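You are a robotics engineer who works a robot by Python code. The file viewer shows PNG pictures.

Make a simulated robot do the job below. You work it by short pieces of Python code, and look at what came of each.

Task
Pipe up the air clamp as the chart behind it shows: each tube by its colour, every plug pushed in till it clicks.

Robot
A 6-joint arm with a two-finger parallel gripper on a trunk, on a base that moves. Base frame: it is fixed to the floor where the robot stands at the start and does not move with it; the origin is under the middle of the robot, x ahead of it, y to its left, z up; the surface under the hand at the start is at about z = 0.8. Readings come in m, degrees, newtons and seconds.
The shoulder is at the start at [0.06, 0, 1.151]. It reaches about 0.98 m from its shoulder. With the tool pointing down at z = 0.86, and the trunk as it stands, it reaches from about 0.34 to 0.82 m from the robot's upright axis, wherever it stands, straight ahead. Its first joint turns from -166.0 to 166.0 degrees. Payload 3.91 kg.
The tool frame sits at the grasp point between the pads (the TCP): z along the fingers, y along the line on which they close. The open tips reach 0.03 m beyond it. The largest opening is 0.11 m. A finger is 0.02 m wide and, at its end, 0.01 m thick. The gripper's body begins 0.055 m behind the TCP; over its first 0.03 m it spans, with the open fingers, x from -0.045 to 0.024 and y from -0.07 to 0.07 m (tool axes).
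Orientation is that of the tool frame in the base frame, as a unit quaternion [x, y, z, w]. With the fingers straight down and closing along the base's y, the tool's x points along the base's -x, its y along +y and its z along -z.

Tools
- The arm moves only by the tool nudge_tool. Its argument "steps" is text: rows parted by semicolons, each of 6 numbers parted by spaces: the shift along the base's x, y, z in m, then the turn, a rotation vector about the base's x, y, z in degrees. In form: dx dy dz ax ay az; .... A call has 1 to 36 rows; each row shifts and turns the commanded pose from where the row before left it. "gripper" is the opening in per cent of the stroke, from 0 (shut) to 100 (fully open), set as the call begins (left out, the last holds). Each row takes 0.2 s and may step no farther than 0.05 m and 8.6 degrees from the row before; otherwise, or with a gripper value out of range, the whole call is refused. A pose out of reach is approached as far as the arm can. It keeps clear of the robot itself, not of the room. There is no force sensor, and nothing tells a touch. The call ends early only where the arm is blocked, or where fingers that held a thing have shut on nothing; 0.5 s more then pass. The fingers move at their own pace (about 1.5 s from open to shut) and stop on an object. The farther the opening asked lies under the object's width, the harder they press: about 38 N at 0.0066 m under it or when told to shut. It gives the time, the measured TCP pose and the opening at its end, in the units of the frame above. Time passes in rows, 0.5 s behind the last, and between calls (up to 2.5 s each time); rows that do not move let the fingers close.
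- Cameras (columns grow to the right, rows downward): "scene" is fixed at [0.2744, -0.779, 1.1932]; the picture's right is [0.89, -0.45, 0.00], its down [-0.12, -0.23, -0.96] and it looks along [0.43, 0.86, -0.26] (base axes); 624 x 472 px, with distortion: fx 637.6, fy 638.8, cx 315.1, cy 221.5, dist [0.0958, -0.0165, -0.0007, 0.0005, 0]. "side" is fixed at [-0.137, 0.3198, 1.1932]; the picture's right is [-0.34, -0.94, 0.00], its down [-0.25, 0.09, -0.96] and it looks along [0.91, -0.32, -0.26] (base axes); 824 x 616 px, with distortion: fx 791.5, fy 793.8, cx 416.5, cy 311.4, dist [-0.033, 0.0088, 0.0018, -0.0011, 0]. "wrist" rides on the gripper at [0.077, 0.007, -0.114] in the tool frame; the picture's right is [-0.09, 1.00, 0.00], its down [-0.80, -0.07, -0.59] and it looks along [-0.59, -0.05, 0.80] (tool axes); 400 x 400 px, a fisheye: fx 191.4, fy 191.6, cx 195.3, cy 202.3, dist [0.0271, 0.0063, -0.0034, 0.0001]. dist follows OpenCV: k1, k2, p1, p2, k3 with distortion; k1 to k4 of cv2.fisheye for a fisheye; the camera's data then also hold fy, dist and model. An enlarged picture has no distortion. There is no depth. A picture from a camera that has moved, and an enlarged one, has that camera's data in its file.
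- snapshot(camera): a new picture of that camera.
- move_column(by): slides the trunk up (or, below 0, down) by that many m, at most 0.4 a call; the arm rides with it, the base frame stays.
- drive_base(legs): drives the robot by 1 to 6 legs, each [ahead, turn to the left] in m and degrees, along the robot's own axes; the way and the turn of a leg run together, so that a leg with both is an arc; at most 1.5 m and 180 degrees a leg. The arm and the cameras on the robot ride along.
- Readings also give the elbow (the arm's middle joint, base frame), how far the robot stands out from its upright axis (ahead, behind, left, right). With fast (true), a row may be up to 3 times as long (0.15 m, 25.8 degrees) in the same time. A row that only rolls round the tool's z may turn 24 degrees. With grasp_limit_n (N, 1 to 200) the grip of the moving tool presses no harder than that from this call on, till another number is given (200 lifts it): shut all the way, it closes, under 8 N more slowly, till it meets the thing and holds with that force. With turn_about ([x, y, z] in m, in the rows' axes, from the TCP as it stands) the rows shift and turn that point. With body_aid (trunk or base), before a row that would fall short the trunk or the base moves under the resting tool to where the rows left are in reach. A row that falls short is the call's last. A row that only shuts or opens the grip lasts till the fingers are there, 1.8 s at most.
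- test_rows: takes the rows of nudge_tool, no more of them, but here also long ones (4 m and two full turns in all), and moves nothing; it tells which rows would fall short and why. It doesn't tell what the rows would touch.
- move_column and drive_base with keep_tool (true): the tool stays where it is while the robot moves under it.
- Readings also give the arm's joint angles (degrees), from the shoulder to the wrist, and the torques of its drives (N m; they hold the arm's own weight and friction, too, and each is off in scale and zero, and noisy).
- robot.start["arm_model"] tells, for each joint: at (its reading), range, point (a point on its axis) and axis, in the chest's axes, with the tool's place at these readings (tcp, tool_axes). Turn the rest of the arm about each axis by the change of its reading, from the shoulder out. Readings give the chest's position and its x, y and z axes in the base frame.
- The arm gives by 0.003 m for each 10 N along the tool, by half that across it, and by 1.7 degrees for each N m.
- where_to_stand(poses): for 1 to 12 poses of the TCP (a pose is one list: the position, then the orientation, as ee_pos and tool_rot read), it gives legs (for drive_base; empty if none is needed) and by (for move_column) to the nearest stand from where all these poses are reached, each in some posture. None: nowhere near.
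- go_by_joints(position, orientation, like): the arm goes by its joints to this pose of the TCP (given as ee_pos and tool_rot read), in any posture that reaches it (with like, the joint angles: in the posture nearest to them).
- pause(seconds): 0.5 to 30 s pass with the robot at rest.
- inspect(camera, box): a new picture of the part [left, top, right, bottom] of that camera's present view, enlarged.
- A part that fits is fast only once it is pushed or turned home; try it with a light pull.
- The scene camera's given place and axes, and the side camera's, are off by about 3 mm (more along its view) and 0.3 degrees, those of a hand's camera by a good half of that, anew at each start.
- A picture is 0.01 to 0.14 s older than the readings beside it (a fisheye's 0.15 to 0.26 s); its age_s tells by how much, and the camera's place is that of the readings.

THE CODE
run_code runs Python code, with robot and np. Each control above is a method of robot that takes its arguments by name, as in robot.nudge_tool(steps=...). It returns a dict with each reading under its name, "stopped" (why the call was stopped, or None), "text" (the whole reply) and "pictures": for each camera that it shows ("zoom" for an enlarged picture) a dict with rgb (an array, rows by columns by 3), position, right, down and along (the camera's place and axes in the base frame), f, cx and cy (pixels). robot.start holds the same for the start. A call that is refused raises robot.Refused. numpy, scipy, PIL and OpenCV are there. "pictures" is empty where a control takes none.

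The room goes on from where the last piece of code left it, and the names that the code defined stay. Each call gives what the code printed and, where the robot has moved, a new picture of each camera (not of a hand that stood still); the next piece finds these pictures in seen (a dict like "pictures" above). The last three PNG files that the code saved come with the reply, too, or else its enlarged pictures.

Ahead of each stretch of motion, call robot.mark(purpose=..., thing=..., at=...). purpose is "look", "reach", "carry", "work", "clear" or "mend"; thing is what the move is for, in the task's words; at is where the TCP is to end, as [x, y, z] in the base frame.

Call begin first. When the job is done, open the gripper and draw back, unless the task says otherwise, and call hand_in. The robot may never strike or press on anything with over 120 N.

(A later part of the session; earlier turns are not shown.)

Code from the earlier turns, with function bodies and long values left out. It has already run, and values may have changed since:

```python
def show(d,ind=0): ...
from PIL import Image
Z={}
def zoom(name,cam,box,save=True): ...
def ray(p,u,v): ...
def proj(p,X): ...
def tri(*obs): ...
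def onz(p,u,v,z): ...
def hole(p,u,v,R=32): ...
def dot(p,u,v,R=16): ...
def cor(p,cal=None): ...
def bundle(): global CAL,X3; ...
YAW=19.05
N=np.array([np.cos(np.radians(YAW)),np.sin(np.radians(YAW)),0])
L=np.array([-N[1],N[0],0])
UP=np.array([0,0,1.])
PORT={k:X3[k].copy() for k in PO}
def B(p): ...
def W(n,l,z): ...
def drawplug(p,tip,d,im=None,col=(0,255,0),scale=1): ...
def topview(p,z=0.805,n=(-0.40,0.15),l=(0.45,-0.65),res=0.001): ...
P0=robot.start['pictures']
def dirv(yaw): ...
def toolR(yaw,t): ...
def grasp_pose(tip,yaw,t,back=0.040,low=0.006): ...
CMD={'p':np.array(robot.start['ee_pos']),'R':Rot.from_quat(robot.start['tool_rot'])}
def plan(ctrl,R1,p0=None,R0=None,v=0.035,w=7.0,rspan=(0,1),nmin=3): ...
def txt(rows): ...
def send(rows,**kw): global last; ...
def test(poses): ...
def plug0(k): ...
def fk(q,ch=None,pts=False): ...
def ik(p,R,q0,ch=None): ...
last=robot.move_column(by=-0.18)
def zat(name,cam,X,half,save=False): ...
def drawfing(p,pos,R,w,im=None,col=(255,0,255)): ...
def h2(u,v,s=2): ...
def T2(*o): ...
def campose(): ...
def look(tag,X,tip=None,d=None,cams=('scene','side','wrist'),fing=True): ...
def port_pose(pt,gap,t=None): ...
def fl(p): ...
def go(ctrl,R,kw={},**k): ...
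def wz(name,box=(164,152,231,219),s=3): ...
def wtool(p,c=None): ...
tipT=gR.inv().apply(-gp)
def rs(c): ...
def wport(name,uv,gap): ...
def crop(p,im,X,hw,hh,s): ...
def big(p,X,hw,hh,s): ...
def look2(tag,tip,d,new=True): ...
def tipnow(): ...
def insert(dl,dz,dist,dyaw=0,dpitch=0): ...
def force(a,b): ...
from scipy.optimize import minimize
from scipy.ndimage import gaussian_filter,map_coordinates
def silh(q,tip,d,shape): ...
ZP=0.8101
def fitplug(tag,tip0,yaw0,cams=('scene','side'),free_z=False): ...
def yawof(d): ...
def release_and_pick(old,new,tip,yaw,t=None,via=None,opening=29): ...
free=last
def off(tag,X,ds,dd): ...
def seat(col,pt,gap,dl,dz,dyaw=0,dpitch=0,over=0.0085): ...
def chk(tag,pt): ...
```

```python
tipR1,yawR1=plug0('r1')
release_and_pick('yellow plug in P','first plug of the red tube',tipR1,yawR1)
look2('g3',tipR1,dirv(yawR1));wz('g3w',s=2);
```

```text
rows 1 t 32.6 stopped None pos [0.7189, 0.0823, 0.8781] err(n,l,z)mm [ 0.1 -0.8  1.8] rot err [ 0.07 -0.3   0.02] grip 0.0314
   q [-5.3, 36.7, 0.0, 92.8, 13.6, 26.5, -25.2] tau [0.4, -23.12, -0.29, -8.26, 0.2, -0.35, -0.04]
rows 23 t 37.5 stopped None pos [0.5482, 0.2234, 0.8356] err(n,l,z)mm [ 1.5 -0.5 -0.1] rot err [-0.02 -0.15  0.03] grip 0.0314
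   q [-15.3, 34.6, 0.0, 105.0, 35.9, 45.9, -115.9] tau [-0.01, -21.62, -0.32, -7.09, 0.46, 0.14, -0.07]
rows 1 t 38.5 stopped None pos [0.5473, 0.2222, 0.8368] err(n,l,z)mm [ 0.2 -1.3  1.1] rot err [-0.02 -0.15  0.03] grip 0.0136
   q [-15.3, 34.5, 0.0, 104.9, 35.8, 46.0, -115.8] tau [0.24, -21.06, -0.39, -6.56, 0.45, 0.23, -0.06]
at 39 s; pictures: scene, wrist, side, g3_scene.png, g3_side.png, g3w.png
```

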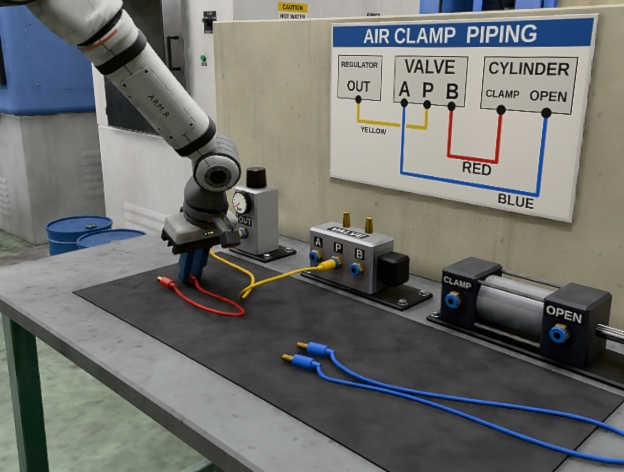

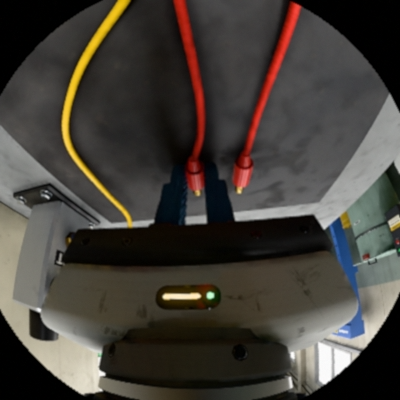

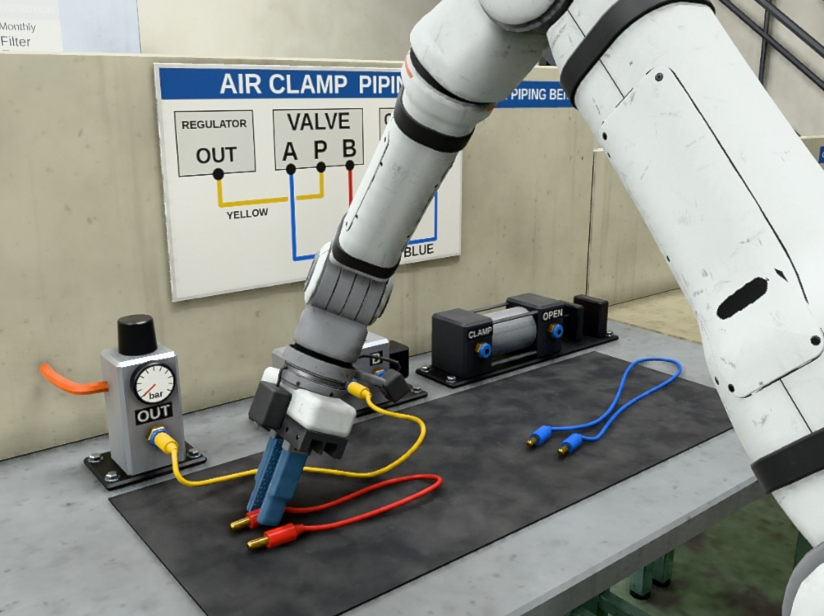

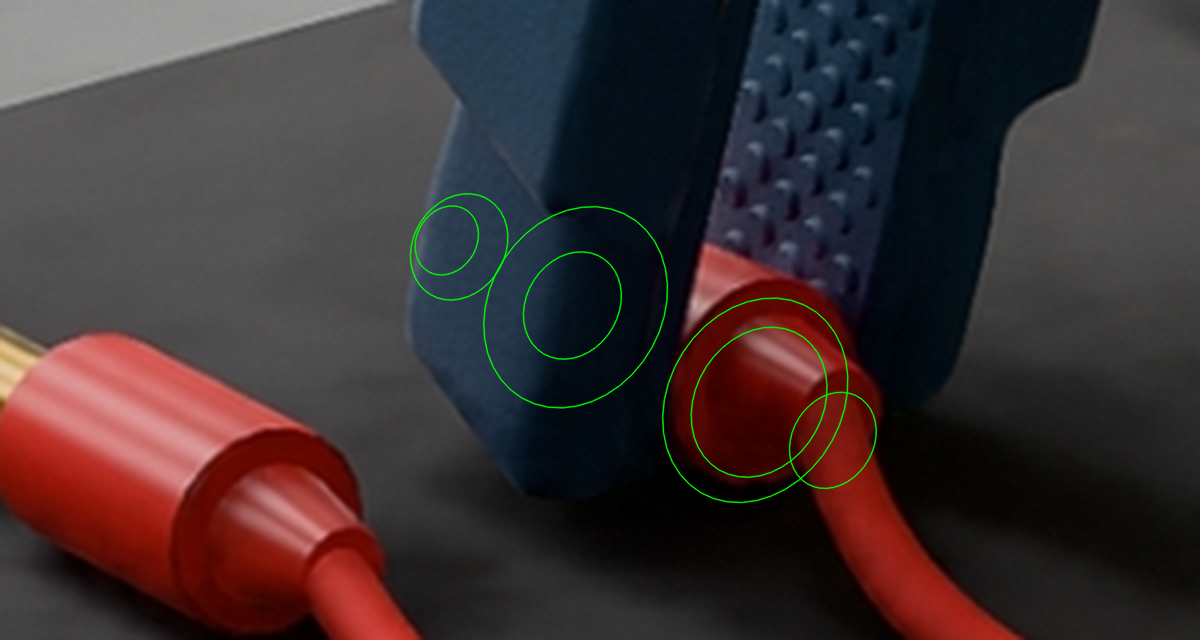

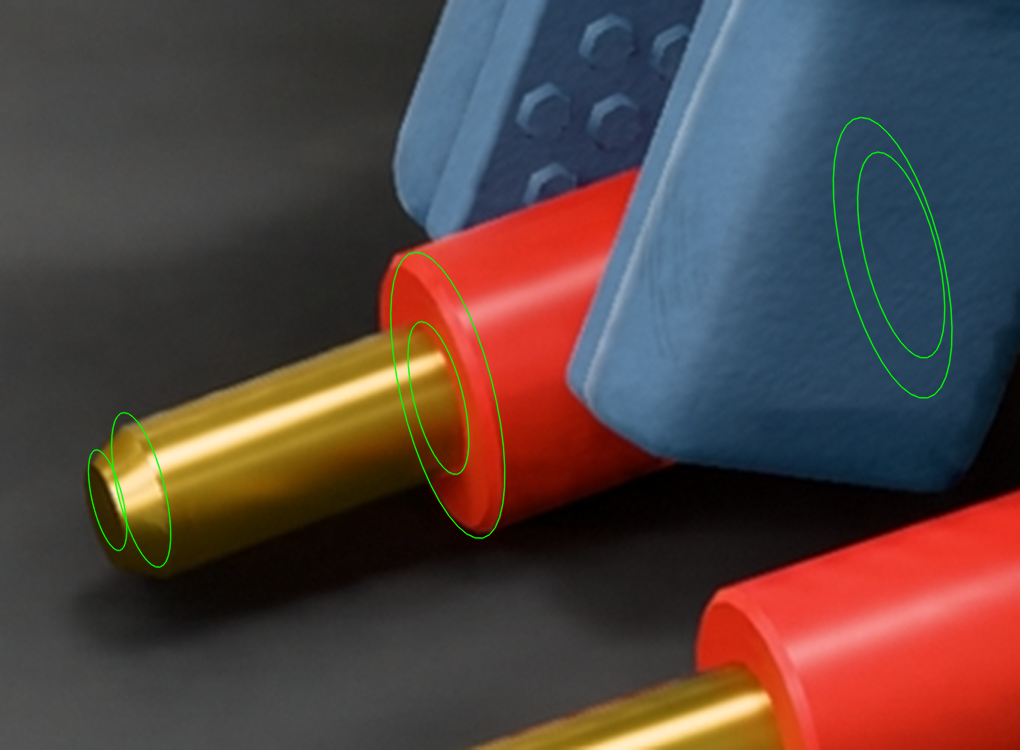

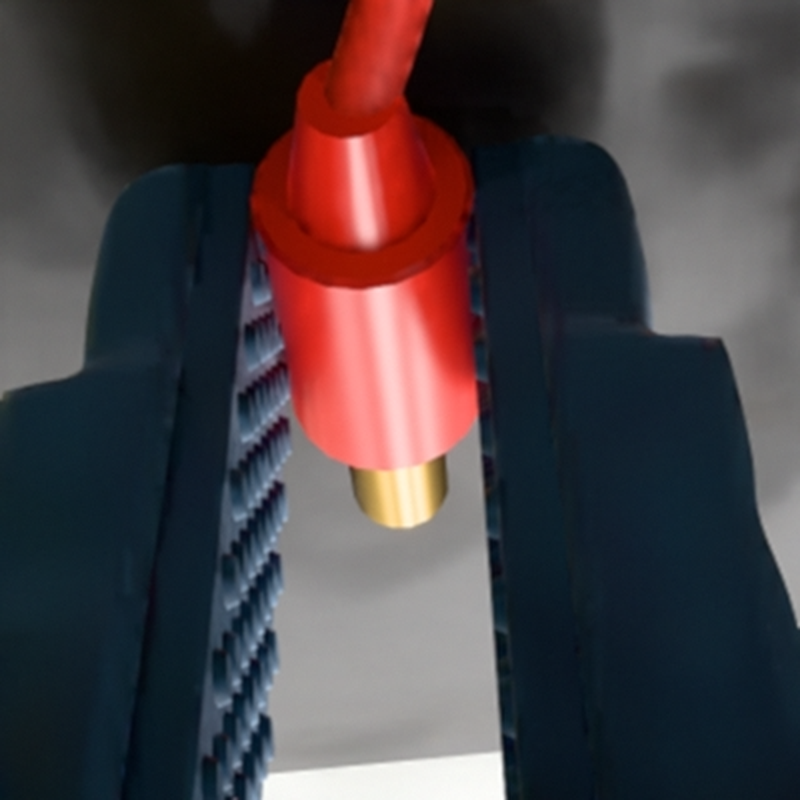

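```python
def port_pose2(pt,gap,t,dz=0,dl=0,dyaw=0):
    R=toolR(YAW+dyaw,t);return PORT[pt]-gap*N+dz*UP+dl*L-R.apply(tipT),R
pi,Ri=port_pose2('CLAMP',0.010,27.8,dz=0.0006,dl=0.0003,dyaw=0.5)
robot.mark(purpose='carry',thing='red tube plug to cylinder port CLAMP',at=fl(pi))
b0=B(CMD['p']);b1=B(pi)
go([W(b0[0]-0.005,b0[1]-0.01,0.92),W(-0.165,-0.02,0.93),W(-0.14,b1[1],b1[2]+0.015),pi],Ri,rspan=(0.06,0.7))
free=last
```

```text
rows 26 t 44.2 stopped None pos [0.7657, -0.1379, 0.8737] err(n,l,z)mm [-0.4  0.7  0.1] rot err [-0.29  0.02  0.32] grip 0.0136
   q [15.5, 45.0, 0.0, 78.4, 26.6, 36.3, -54.1] tau [1.1, -26.54, -0.27, -8.32, 0.47, -0.47, -0.12]
at 44 s; pictures: scene, wrist, side
```

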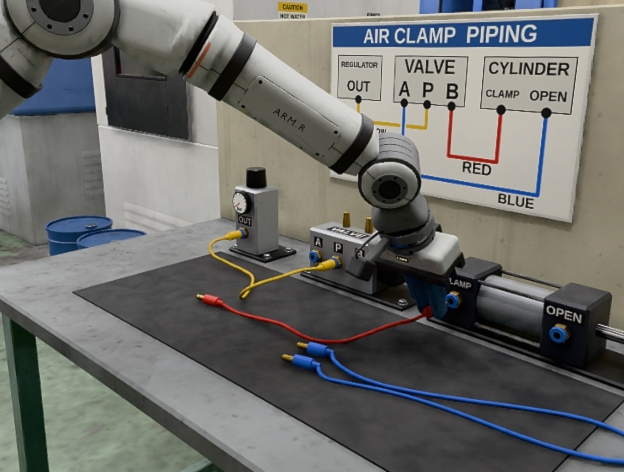

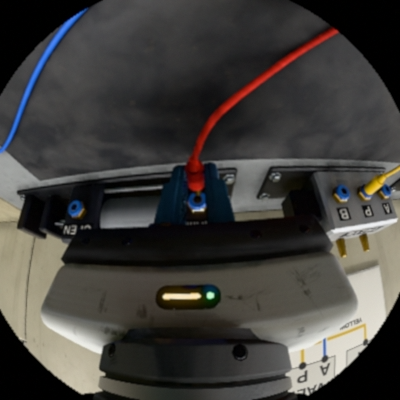

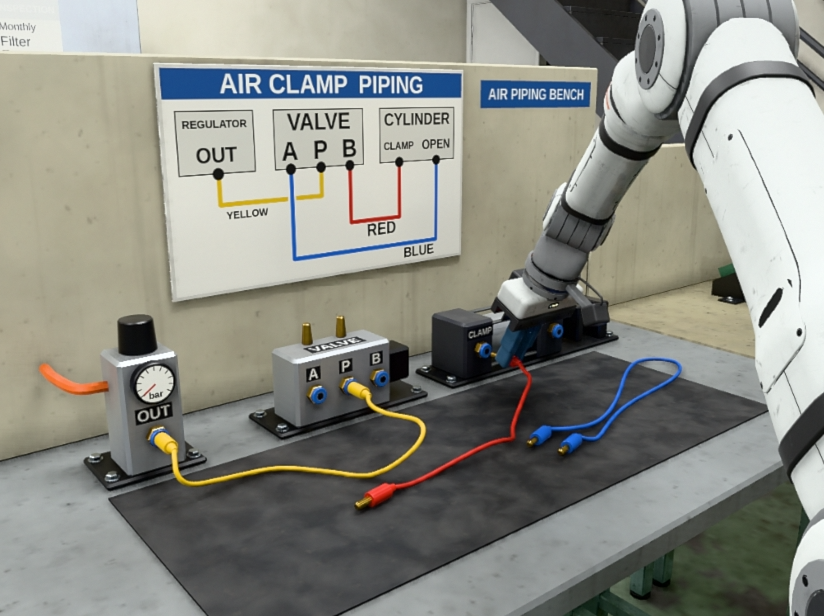

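```python
look2('p3',PORT['CLAMP']-0.01*N,N);wz('w3');
```

```text
at 44 s; pictures: p3_scene.png, p3_side.png, w3.png
```

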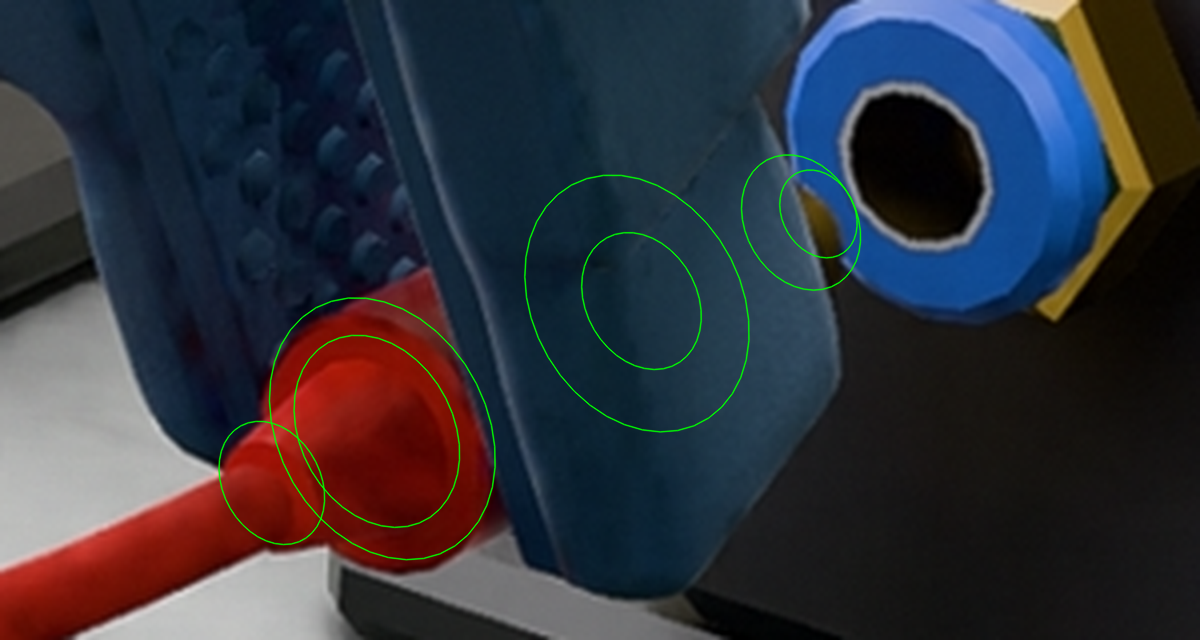

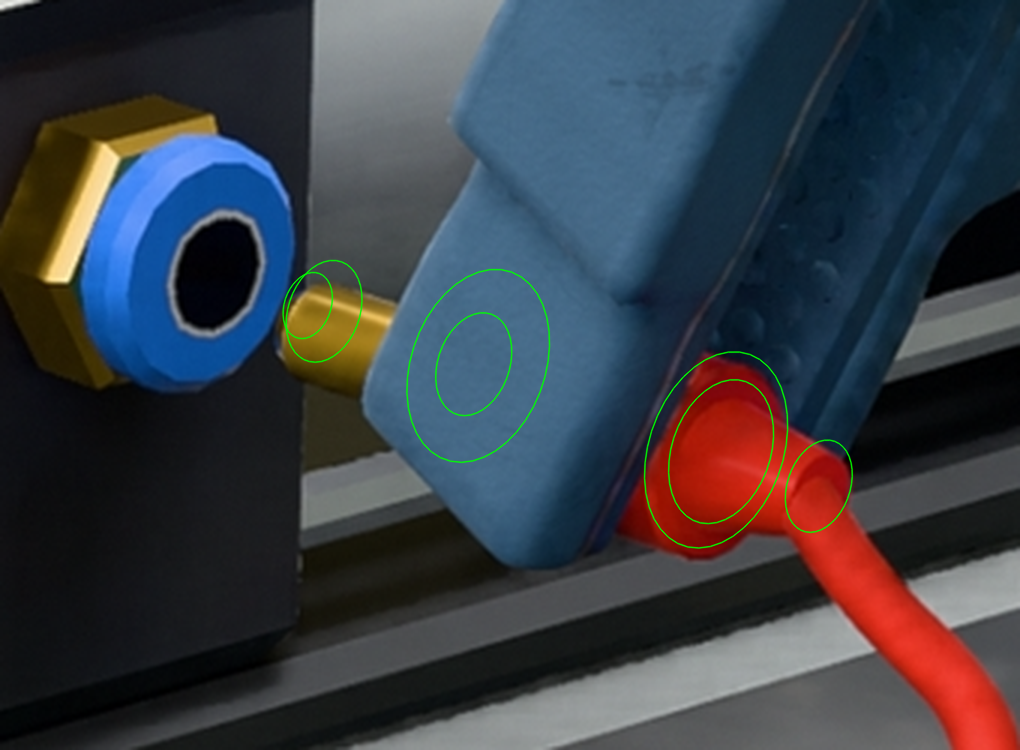

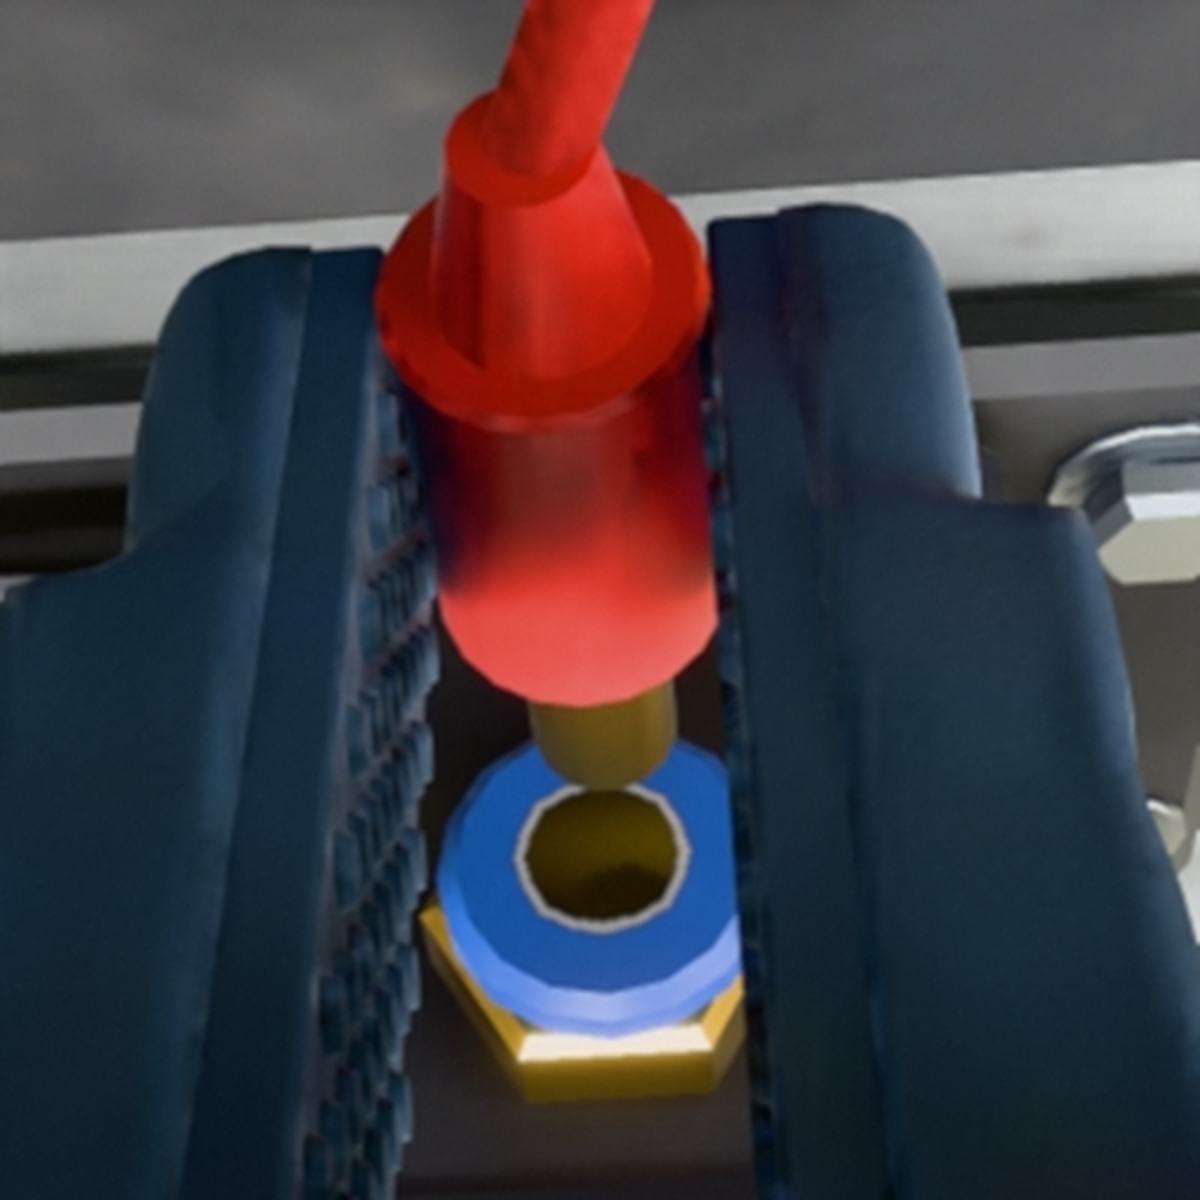

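```python
print('tip',off('p3',PORT['CLAMP']-0.012*N,(-20,22),(-4,25)),'rear',off('p3',PORT['CLAMP']-0.054*N,(-6,12),(-3,10)))
```

```text
tip (array([-0.45,  0.91, -1.59]), 0.08) rear (array([ 0.03,  0.3 , -0.76]), 0.07)
at 44 s; pictures: none, as the robot has not moved
```

```python
seat('red','CLAMP',0.0103,-0.00095,0.0016,dyaw=-0.7,dpitch=-1.1)
```

```text
rows 10 t 46.4 stopped None pos [0.7936, -0.1293, 0.8738] err(n,l,z)mm [-7.6  0.1 -0.6] rot err [-0.03  0.71  0.2 ] grip 0.0136
   q [14.1, 48.6, 0.0, 71.4, 24.6, 38.7, -49.6] tau [-6.97, -27.64, -0.33, -14.94, 2.31, -3.35, -0.09]
push [23.6 -0.7 -1.6]
rows 3 t 47.4 stopped None pos [0.7943, -0.1302, 0.8739] err(n,l,z)mm [ 5.  -1.  -0.5] rot err [ 0.05 -0.46  0.17] grip 0.0136
   q [14.3, 47.6, 0.0, 73.6, 26.8, 36.5, -51.9] tau [4.01, -27.38, -0.25, -6.6, -0.38, 0.82, -0.06]
pull [-9.4  0.7  2.4]
at 47 s; pictures: scene, wrist, side
```

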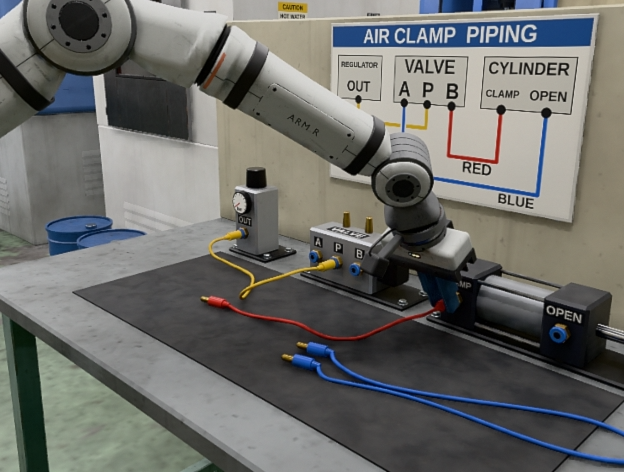

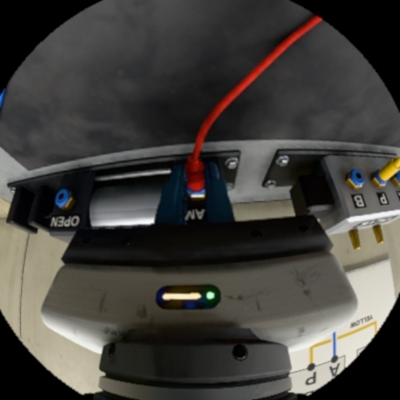

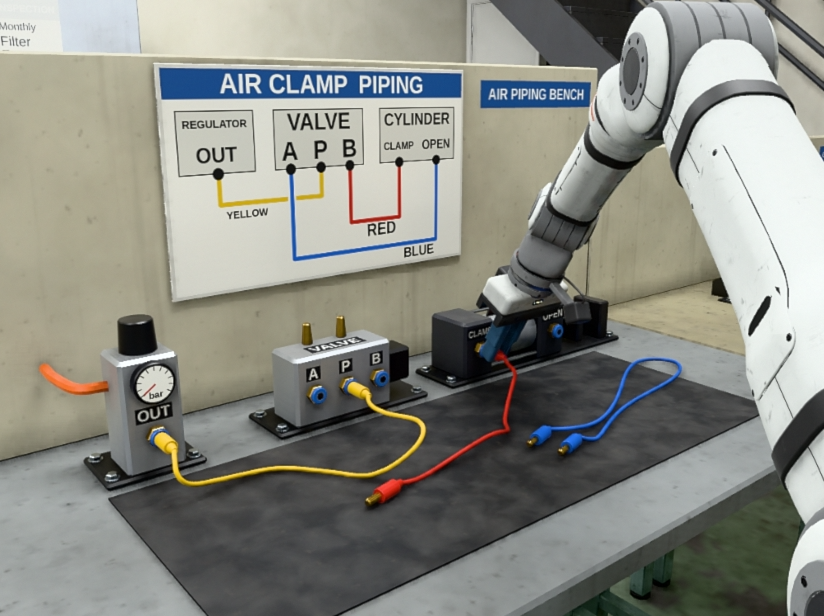

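```python
def dvec(y,p): return dirv(y)*np.cos(np.radians(p))-UP*np.sin(np.radians(p))
def fitplug5(tag,tip0,yaw0,cams=('scene','side')):
    Xc=np.r_[tip0[:2],ZP]-0.027*dirv(yaw0);V=[]
    for c in cams:
        p=zat(tag+'_'+c,c,Xc,{'scene':52,'side':68}[c]);im=p['rgb'].astype(float)
        fg=np.maximum(np.clip(((im.max(2)-im.min(2))/(im.max(2)+15)-0.2)/0.3,0,1),np.clip((im.max(2)-120)/60,0,1))*2-1
        V.append((p,cor(p),fg))
    def un(x):
        d=dvec(yaw0+x[3],x[4]);return Xc+x[:3]/1000+0.027*d,d
    x=np.zeros(5)
    for sg,st,msk in((12,5,[0,1,3]),(4,2,[0,1,3]),(1.5,1,[0,1,2,3,4]),(1,0.5,[0,1,2,3,4])):
        F=[gaussian_filter(fg,sg) for _,_,fg in V]
        def cost(y):
            xx=x.copy();xx[msk]=y;t,d=un(xx);c=0
            for (p,q,_),f in zip(V,F):
                m=silh(q,t,d,f.shape);c-=(m*f).sum()/m.sum()
            return c
        y=x[msk];s=minimize(cost,y,method='Nelder-Mead',options=dict(initial_simplex=np.vstack([y,y+st*np.eye(len(y))]),xatol=0.03,fatol=1e-5));x[msk]=s.x
    t,d=un(x);print(tag,'tip',t,'bench',B(t),'yaw',round(yaw0+x[3],2),'nose down',round(x[4],2),'score',round(-s.fun/len(V),3))
    Image.fromarray(np.hstack([np.array(crop(p,drawplug(p,t,d),t-0.027*d,200,130,2)[0]) for p,_,_ in V])).save(tag+'.png');return t,yaw0+x[3],x[4]
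def guess(ts,td,es,ed):
    a=tri((cor(P0['scene']),*ts),(cor(P0['side']),*td))[0];b=tri((cor(P0['scene']),*es),(cor(P0['side']),*ed))[0];return a,yawof(a-b)
chk('c3','CLAMP')
tipR2,yawR2,pitR2=fitplug5('r2',*guess((201,298),(367,503),(229,305),(404,483)))
def tops():
    for c in('side','scene'): seen[c]['cam']=c
    Image.fromarray(np.vstack([topview(seen[c],n=(-0.32,0.06)) for c in('side','scene')])).save('top.png')
tops()
print(B(tri((cor(P0['scene']),242,297),(cor(P0['side']),375,476))[0]))
```

```text
r2 tip [0.5358 0.1349 0.8102] bench [-0.1835  0.1086  0.8102] yaw 123.81 nose down -0.41 score 0.962
[-0.1375  0.0667  0.8096]
at 47 s; pictures: c3.png, r2.png, top.png
```

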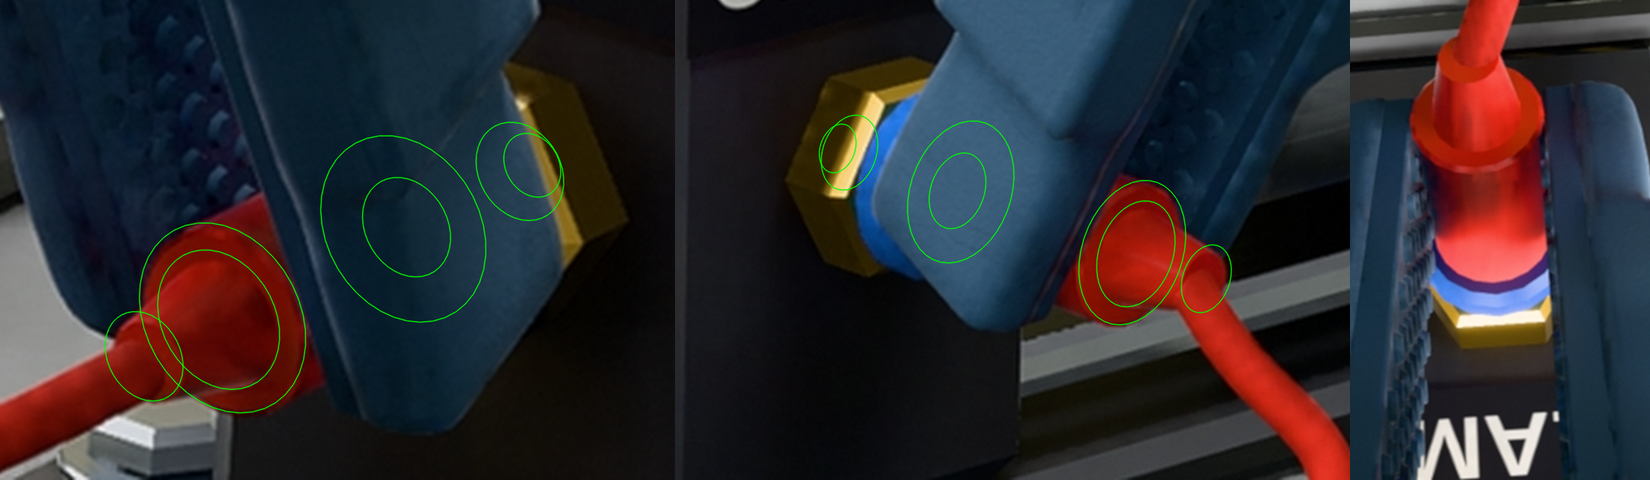

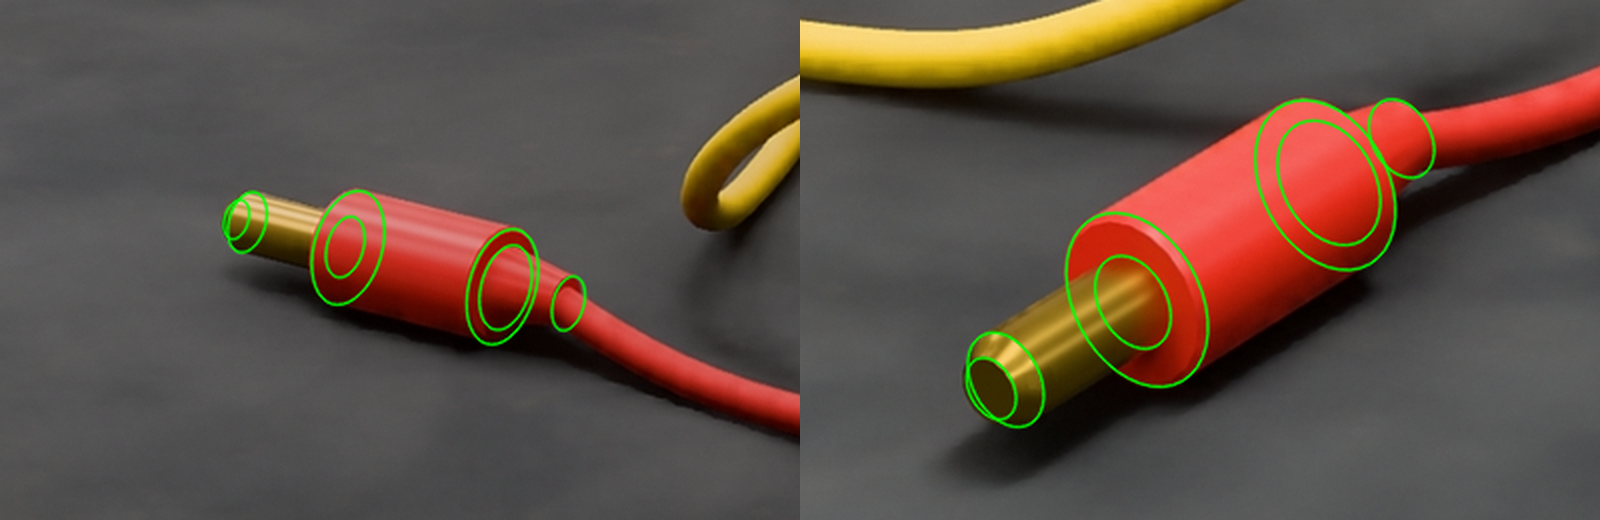

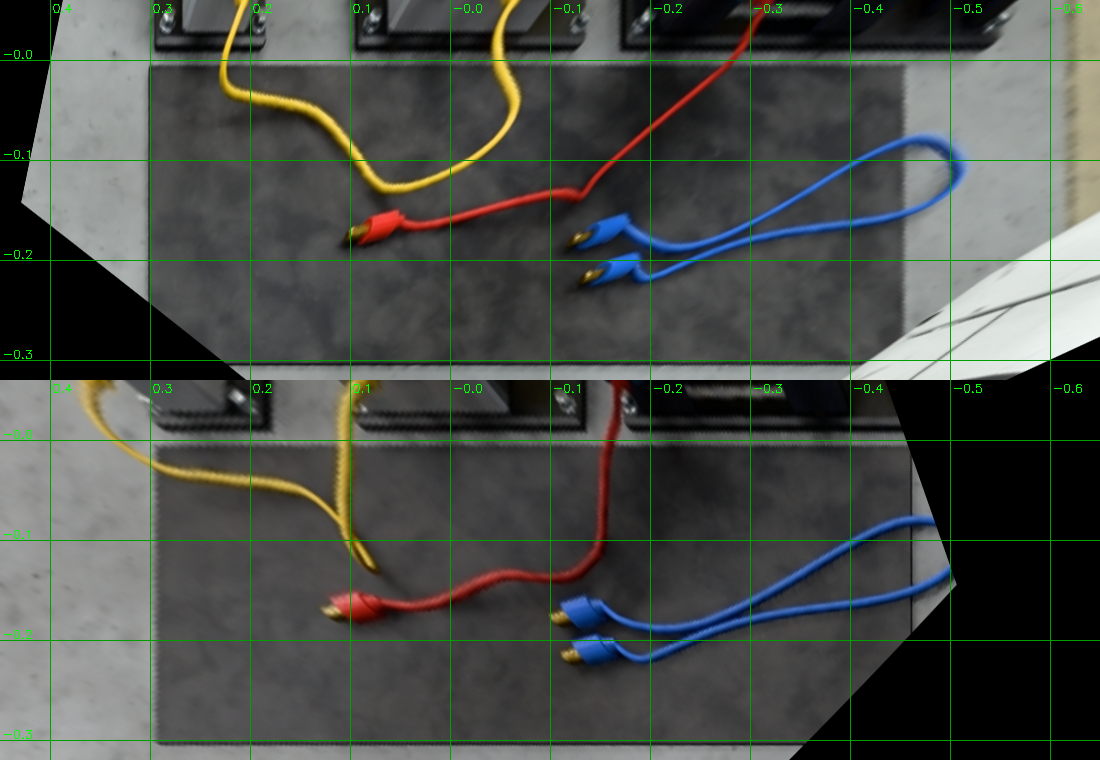

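```python
release_and_pick('red plug in CLAMP','second plug of the red tube',tipR2,yawR2,opening=24)
wz('g4w',s=2);
```

```text
rows 1 t 48.1 stopped None pos [0.7909, -0.1313, 0.8748] err(n,l,z)mm [ 1.4 -0.9  0.4] rot err [-0.11 -0.01  0.03] grip 0.0265
   q [14.4, 47.5, 0.0, 73.5, 25.8, 37.1, -51.1] tau [0.32, -26.05, -0.46, -8.99, 0.32, -0.21, -0.04]
rows 28 t 54.0 stopped None pos [0.5603, 0.0978, 0.8347] err(n,l,z)mm [-0.1 -0.9 -1. ] rot err [ 0.21 -0.09 -0.08] grip 0.0265
   q [-2.6, 37.0, 0.0, 100.4, 25.3, 58.7, -137.4] tau [0.17, -21.94, -0.23, -6.71, 0.53, 0.3, -0.08]
rows 1 t 55.2 stopped None pos [0.5609, 0.0982, 0.8354] err(n,l,z)mm [ 0.6 -0.7 -0.3] rot err [ 0.21 -0.09 -0.08] grip 0.0136
   q [-2.7, 36.9, 0.0, 100.3, 25.2, 58.8, -137.4] tau [0.03, -21.57, -0.2, -6.73, 0.45, 0.39, -0.06]
at 55 s; pictures: scene, wrist, side, g4w.png
```

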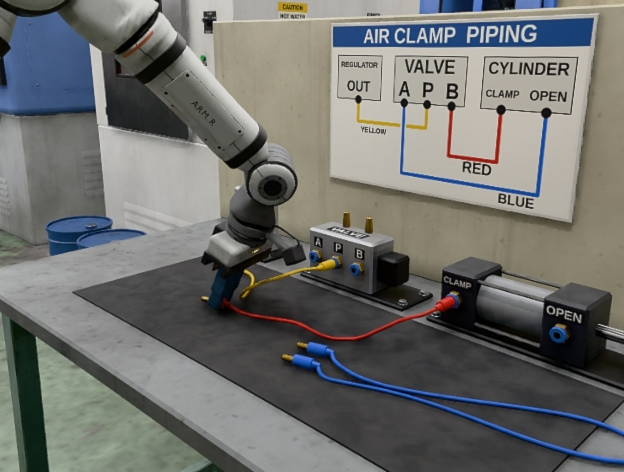

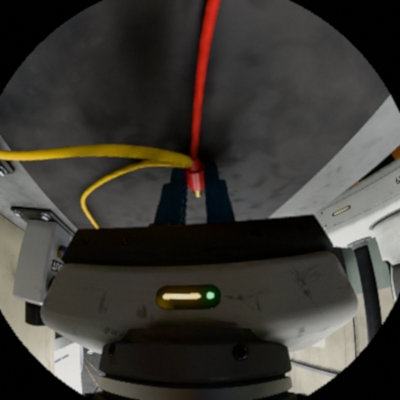

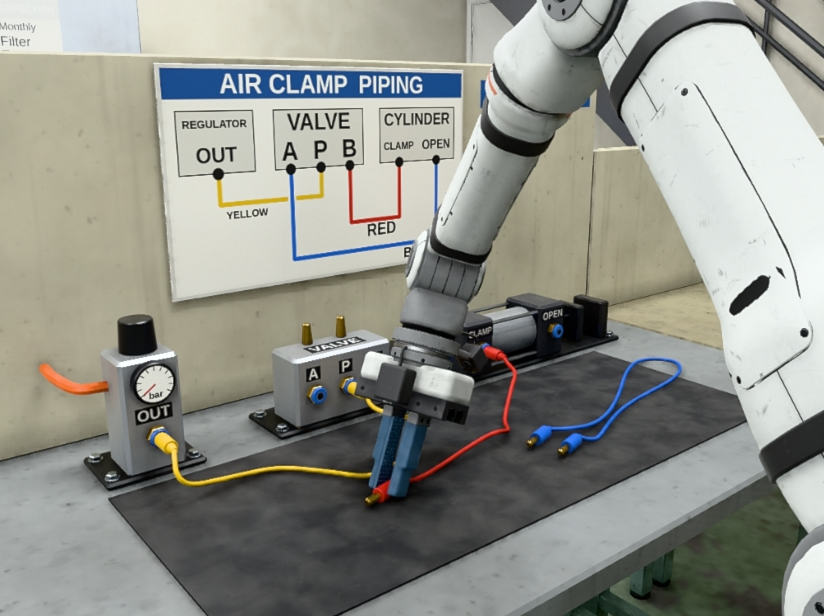

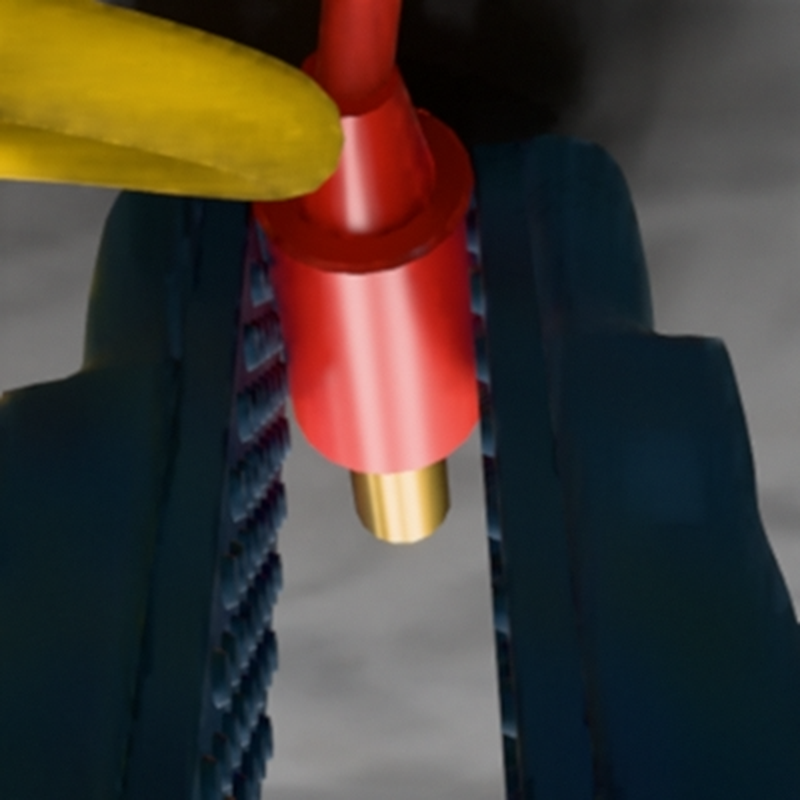

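```python
pi,Ri=port_pose2('B',0.010,25,dz=0.0002,dl=0.0002,dyaw=0.2)
robot.mark(purpose='carry',thing='red tube plug to valve port B',at=fl(pi))
b0=B(CMD['p']);b1=B(pi)
go([W(b0[0]-0.025,b0[1]-0.012,0.865),W(-0.185,0.0,0.915),W(-0.115,b1[1],b1[2]+0.008),pi],Ri,rspan=(0.12,0.9))
free=last
```

```text
rows 26 t 60.7 stopped None pos [0.7106, 0.0304, 0.876] err(n,l,z)mm [ 1.2 -1.3  0.6] rot err [-0.32 -0.36  0.01] grip 0.0136
   q [-0.3, 35.5, 0.0, 95.3, 17.3, 26.2, -33.0] tau [0.32, -22.25, -0.48, -8.0, 0.17, -0.4, 0.01]
at 61 s; pictures: scene, wrist, side
```

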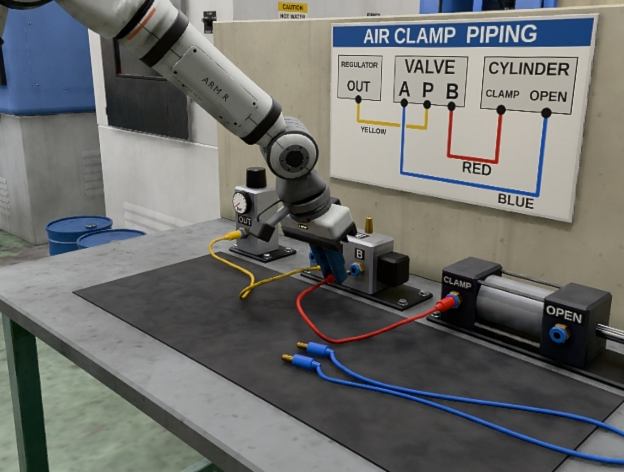

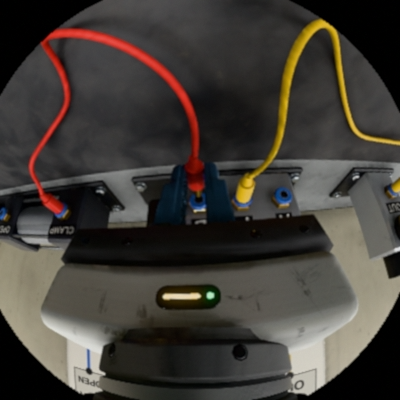

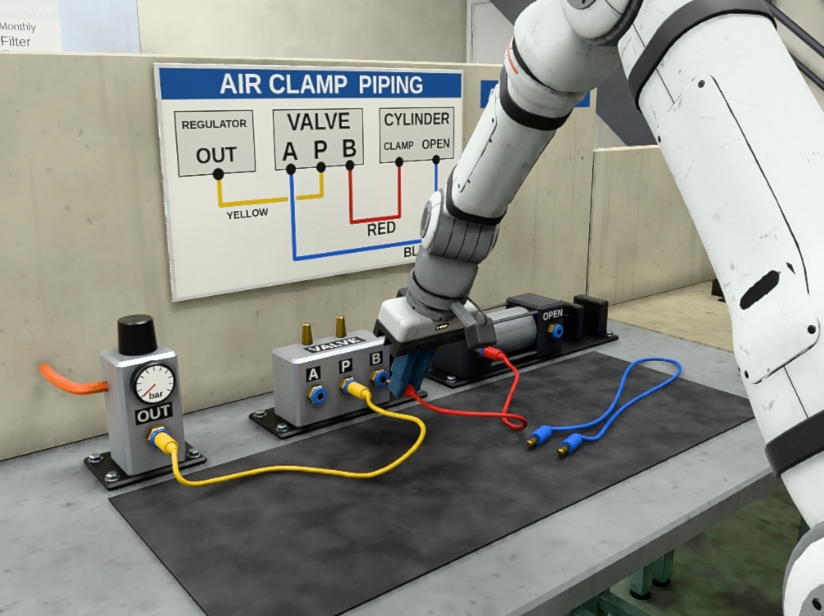

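```python
look2('p4',PORT['B']-0.01*N,N);wz('w4');
```

```text
at 61 s; pictures: p4_scene.png, p4_side.png, w4.png
```

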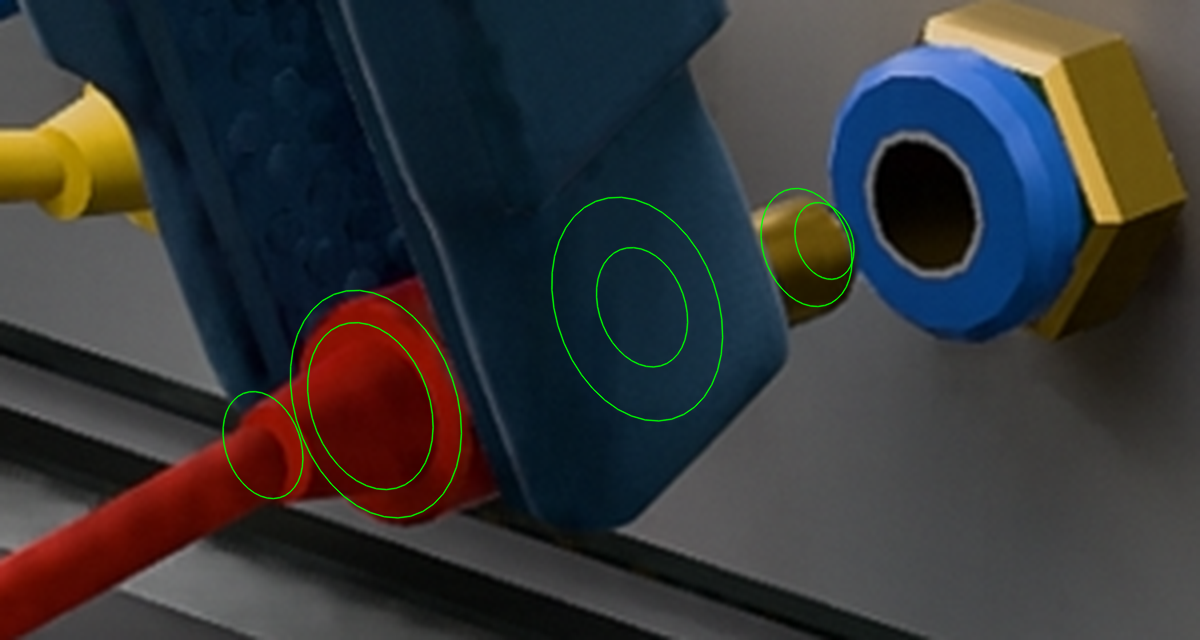

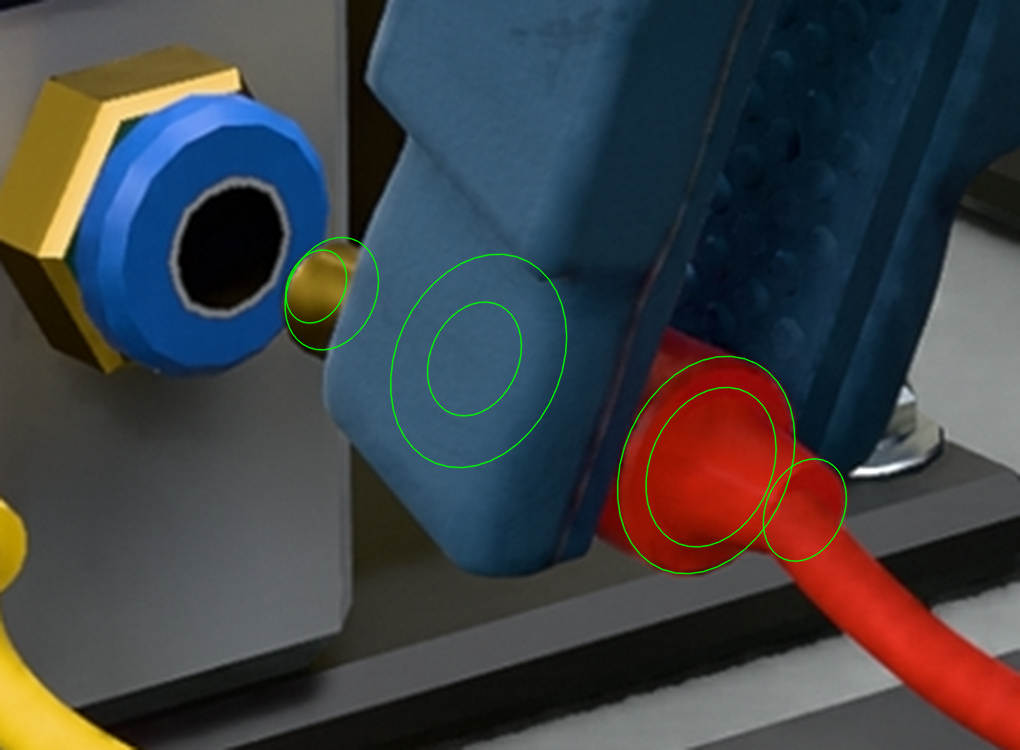

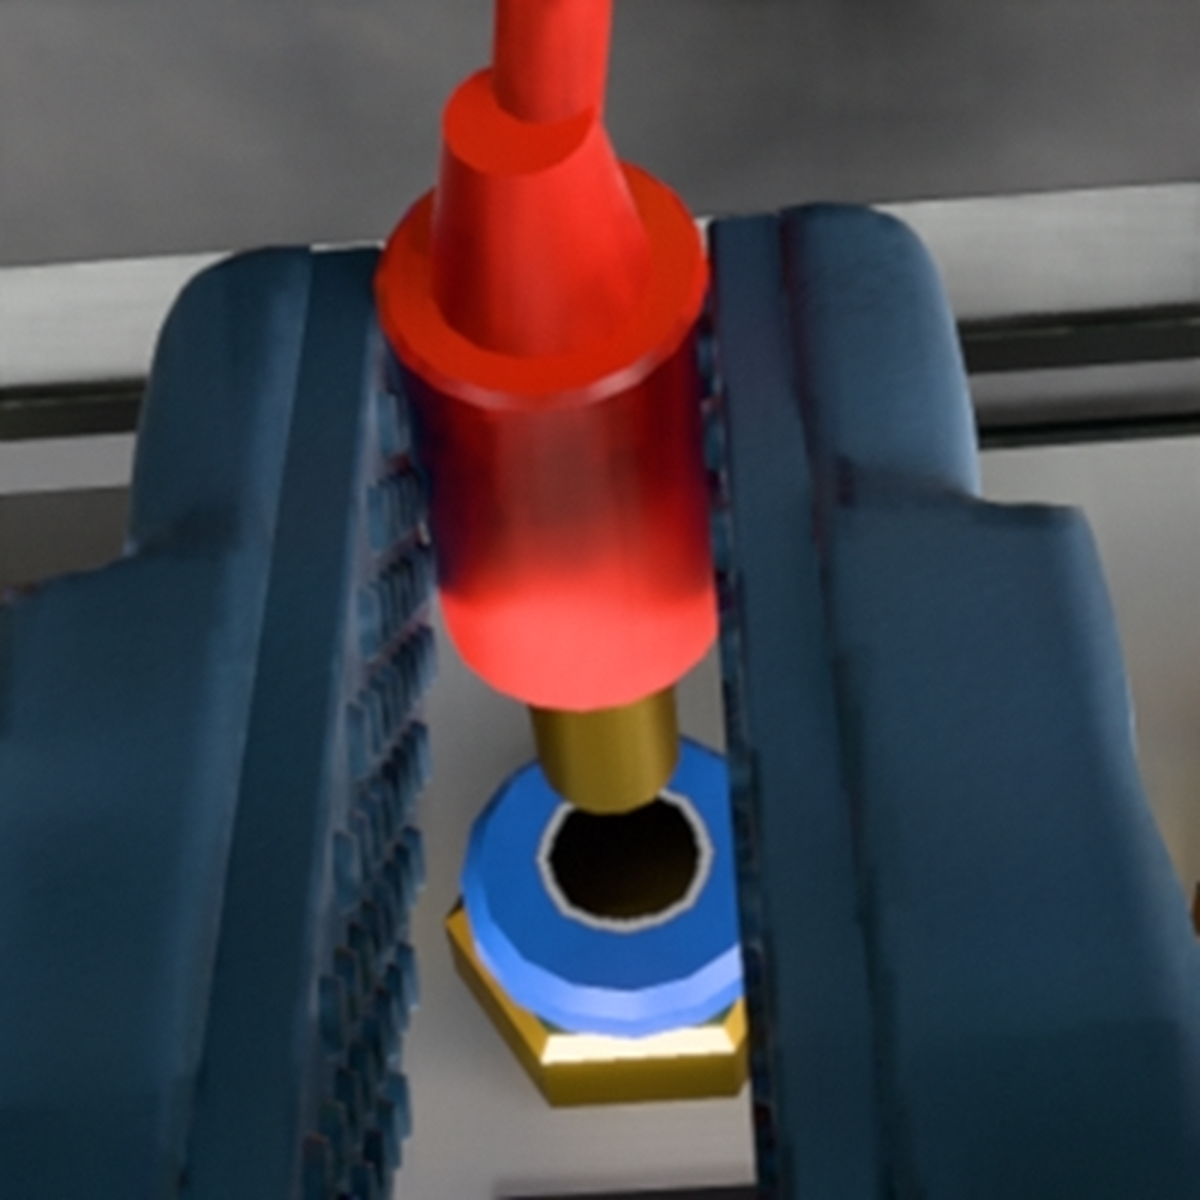

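```python
print('tip',off('p4',PORT['B']-0.012*N,(3,10),(0,7)),'rear',off('p4',PORT['B']-0.054*N,(7,6),(1,2)))
seat('red','B',0.0098,0.0002,0.0005,dyaw=-0.2,dpitch=-0.3)
```

```text
tip (array([ 0.26, -0.14, -0.65]), 0.07) rear (array([ 0.38, -0.34, -0.36]), 0.06)
rows 10 t 63.1 stopped None pos [0.7359, 0.0403, 0.8756] err(n,l,z)mm [-7.8 -0.5 -0. ] rot err [-0.3   1.01 -0.08] grip 0.0136
   q [-1.2, 39.2, 0.0, 88.1, 14.4, 30.3, -28.8] tau [-4.96, -25.11, -0.09, -16.27, 1.41, -4.43, -0.07]
push [21.5  1.9  0.6]
rows 3 t 64.0 stopped None pos [0.7366, 0.04, 0.8744] err(n,l,z)mm [ 5.  -1.1 -1.2] rot err [-0.07 -0.36 -0.09] grip 0.0136
   q [-1.1, 38.3, 0.0, 90.1, 16.2, 27.9, -30.6] tau [0.74, -23.0, -0.28, -5.47, -0.03, 1.15, -0.05]
pull [-8.8  1.7  2.5]
at 64 s; pictures: scene, wrist, side
```

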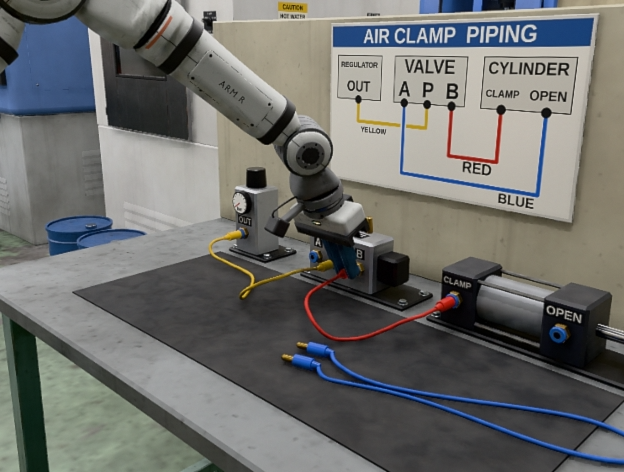

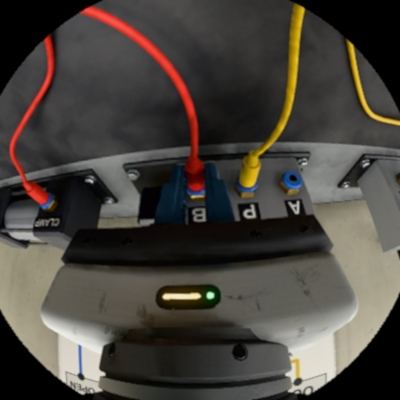

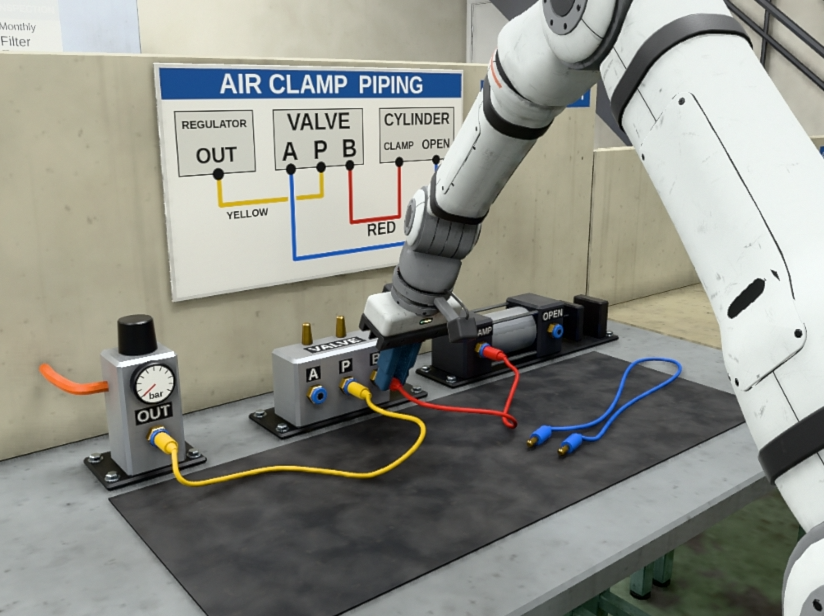

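```python
chk('c4','B')
tipB1,yawB1,pitB1=fitplug5('b1',*plug0('b1'))
tipB2,yawB2,pitB2=fitplug5('b2',*plug0('b2'))
for T in(25,28,30,32):
    q0=[0,50,0,70,0,40,0]
    print(T,np.round(ik(*port_pose2('OPEN',-0.027,T),[24,69,0,35,22,57,-52])[0]),np.round(ik(*grasp_pose(tipB1,yawB1,T),[17,52,0,76,17,75,-150])[0]))
```

```text
b1 tip [ 0.6025 -0.076   0.8105] bench [-0.1893 -0.1125  0.8105] yaw 126.27 nose down -1.0 score 0.937
b2 tip [ 0.5709 -0.0987  0.8106] bench [-0.2266 -0.1236  0.8106] yaw 126.46 nose down -0.92 score 0.932
25 [ 23.  76.   0.  15.  17.  71. -45.] [  16.   48.    0.   78.   15.   75. -149.]
28 [ 23.  70.   0.  29.  21.  61. -49.] [  17.   50.    0.   76.   17.   78. -150.]
30 [ 24.  68.   0.  34.  24.  58. -52.] [  17.   51.    0.   74.   18.   80. -150.]
32 [ 24.  66.   0.  38.  26.  54. -54.] [  18.   52.    0.   72.   18.   83. -151.]
at 64 s; pictures: c4.png, b1.png, b2.png
```

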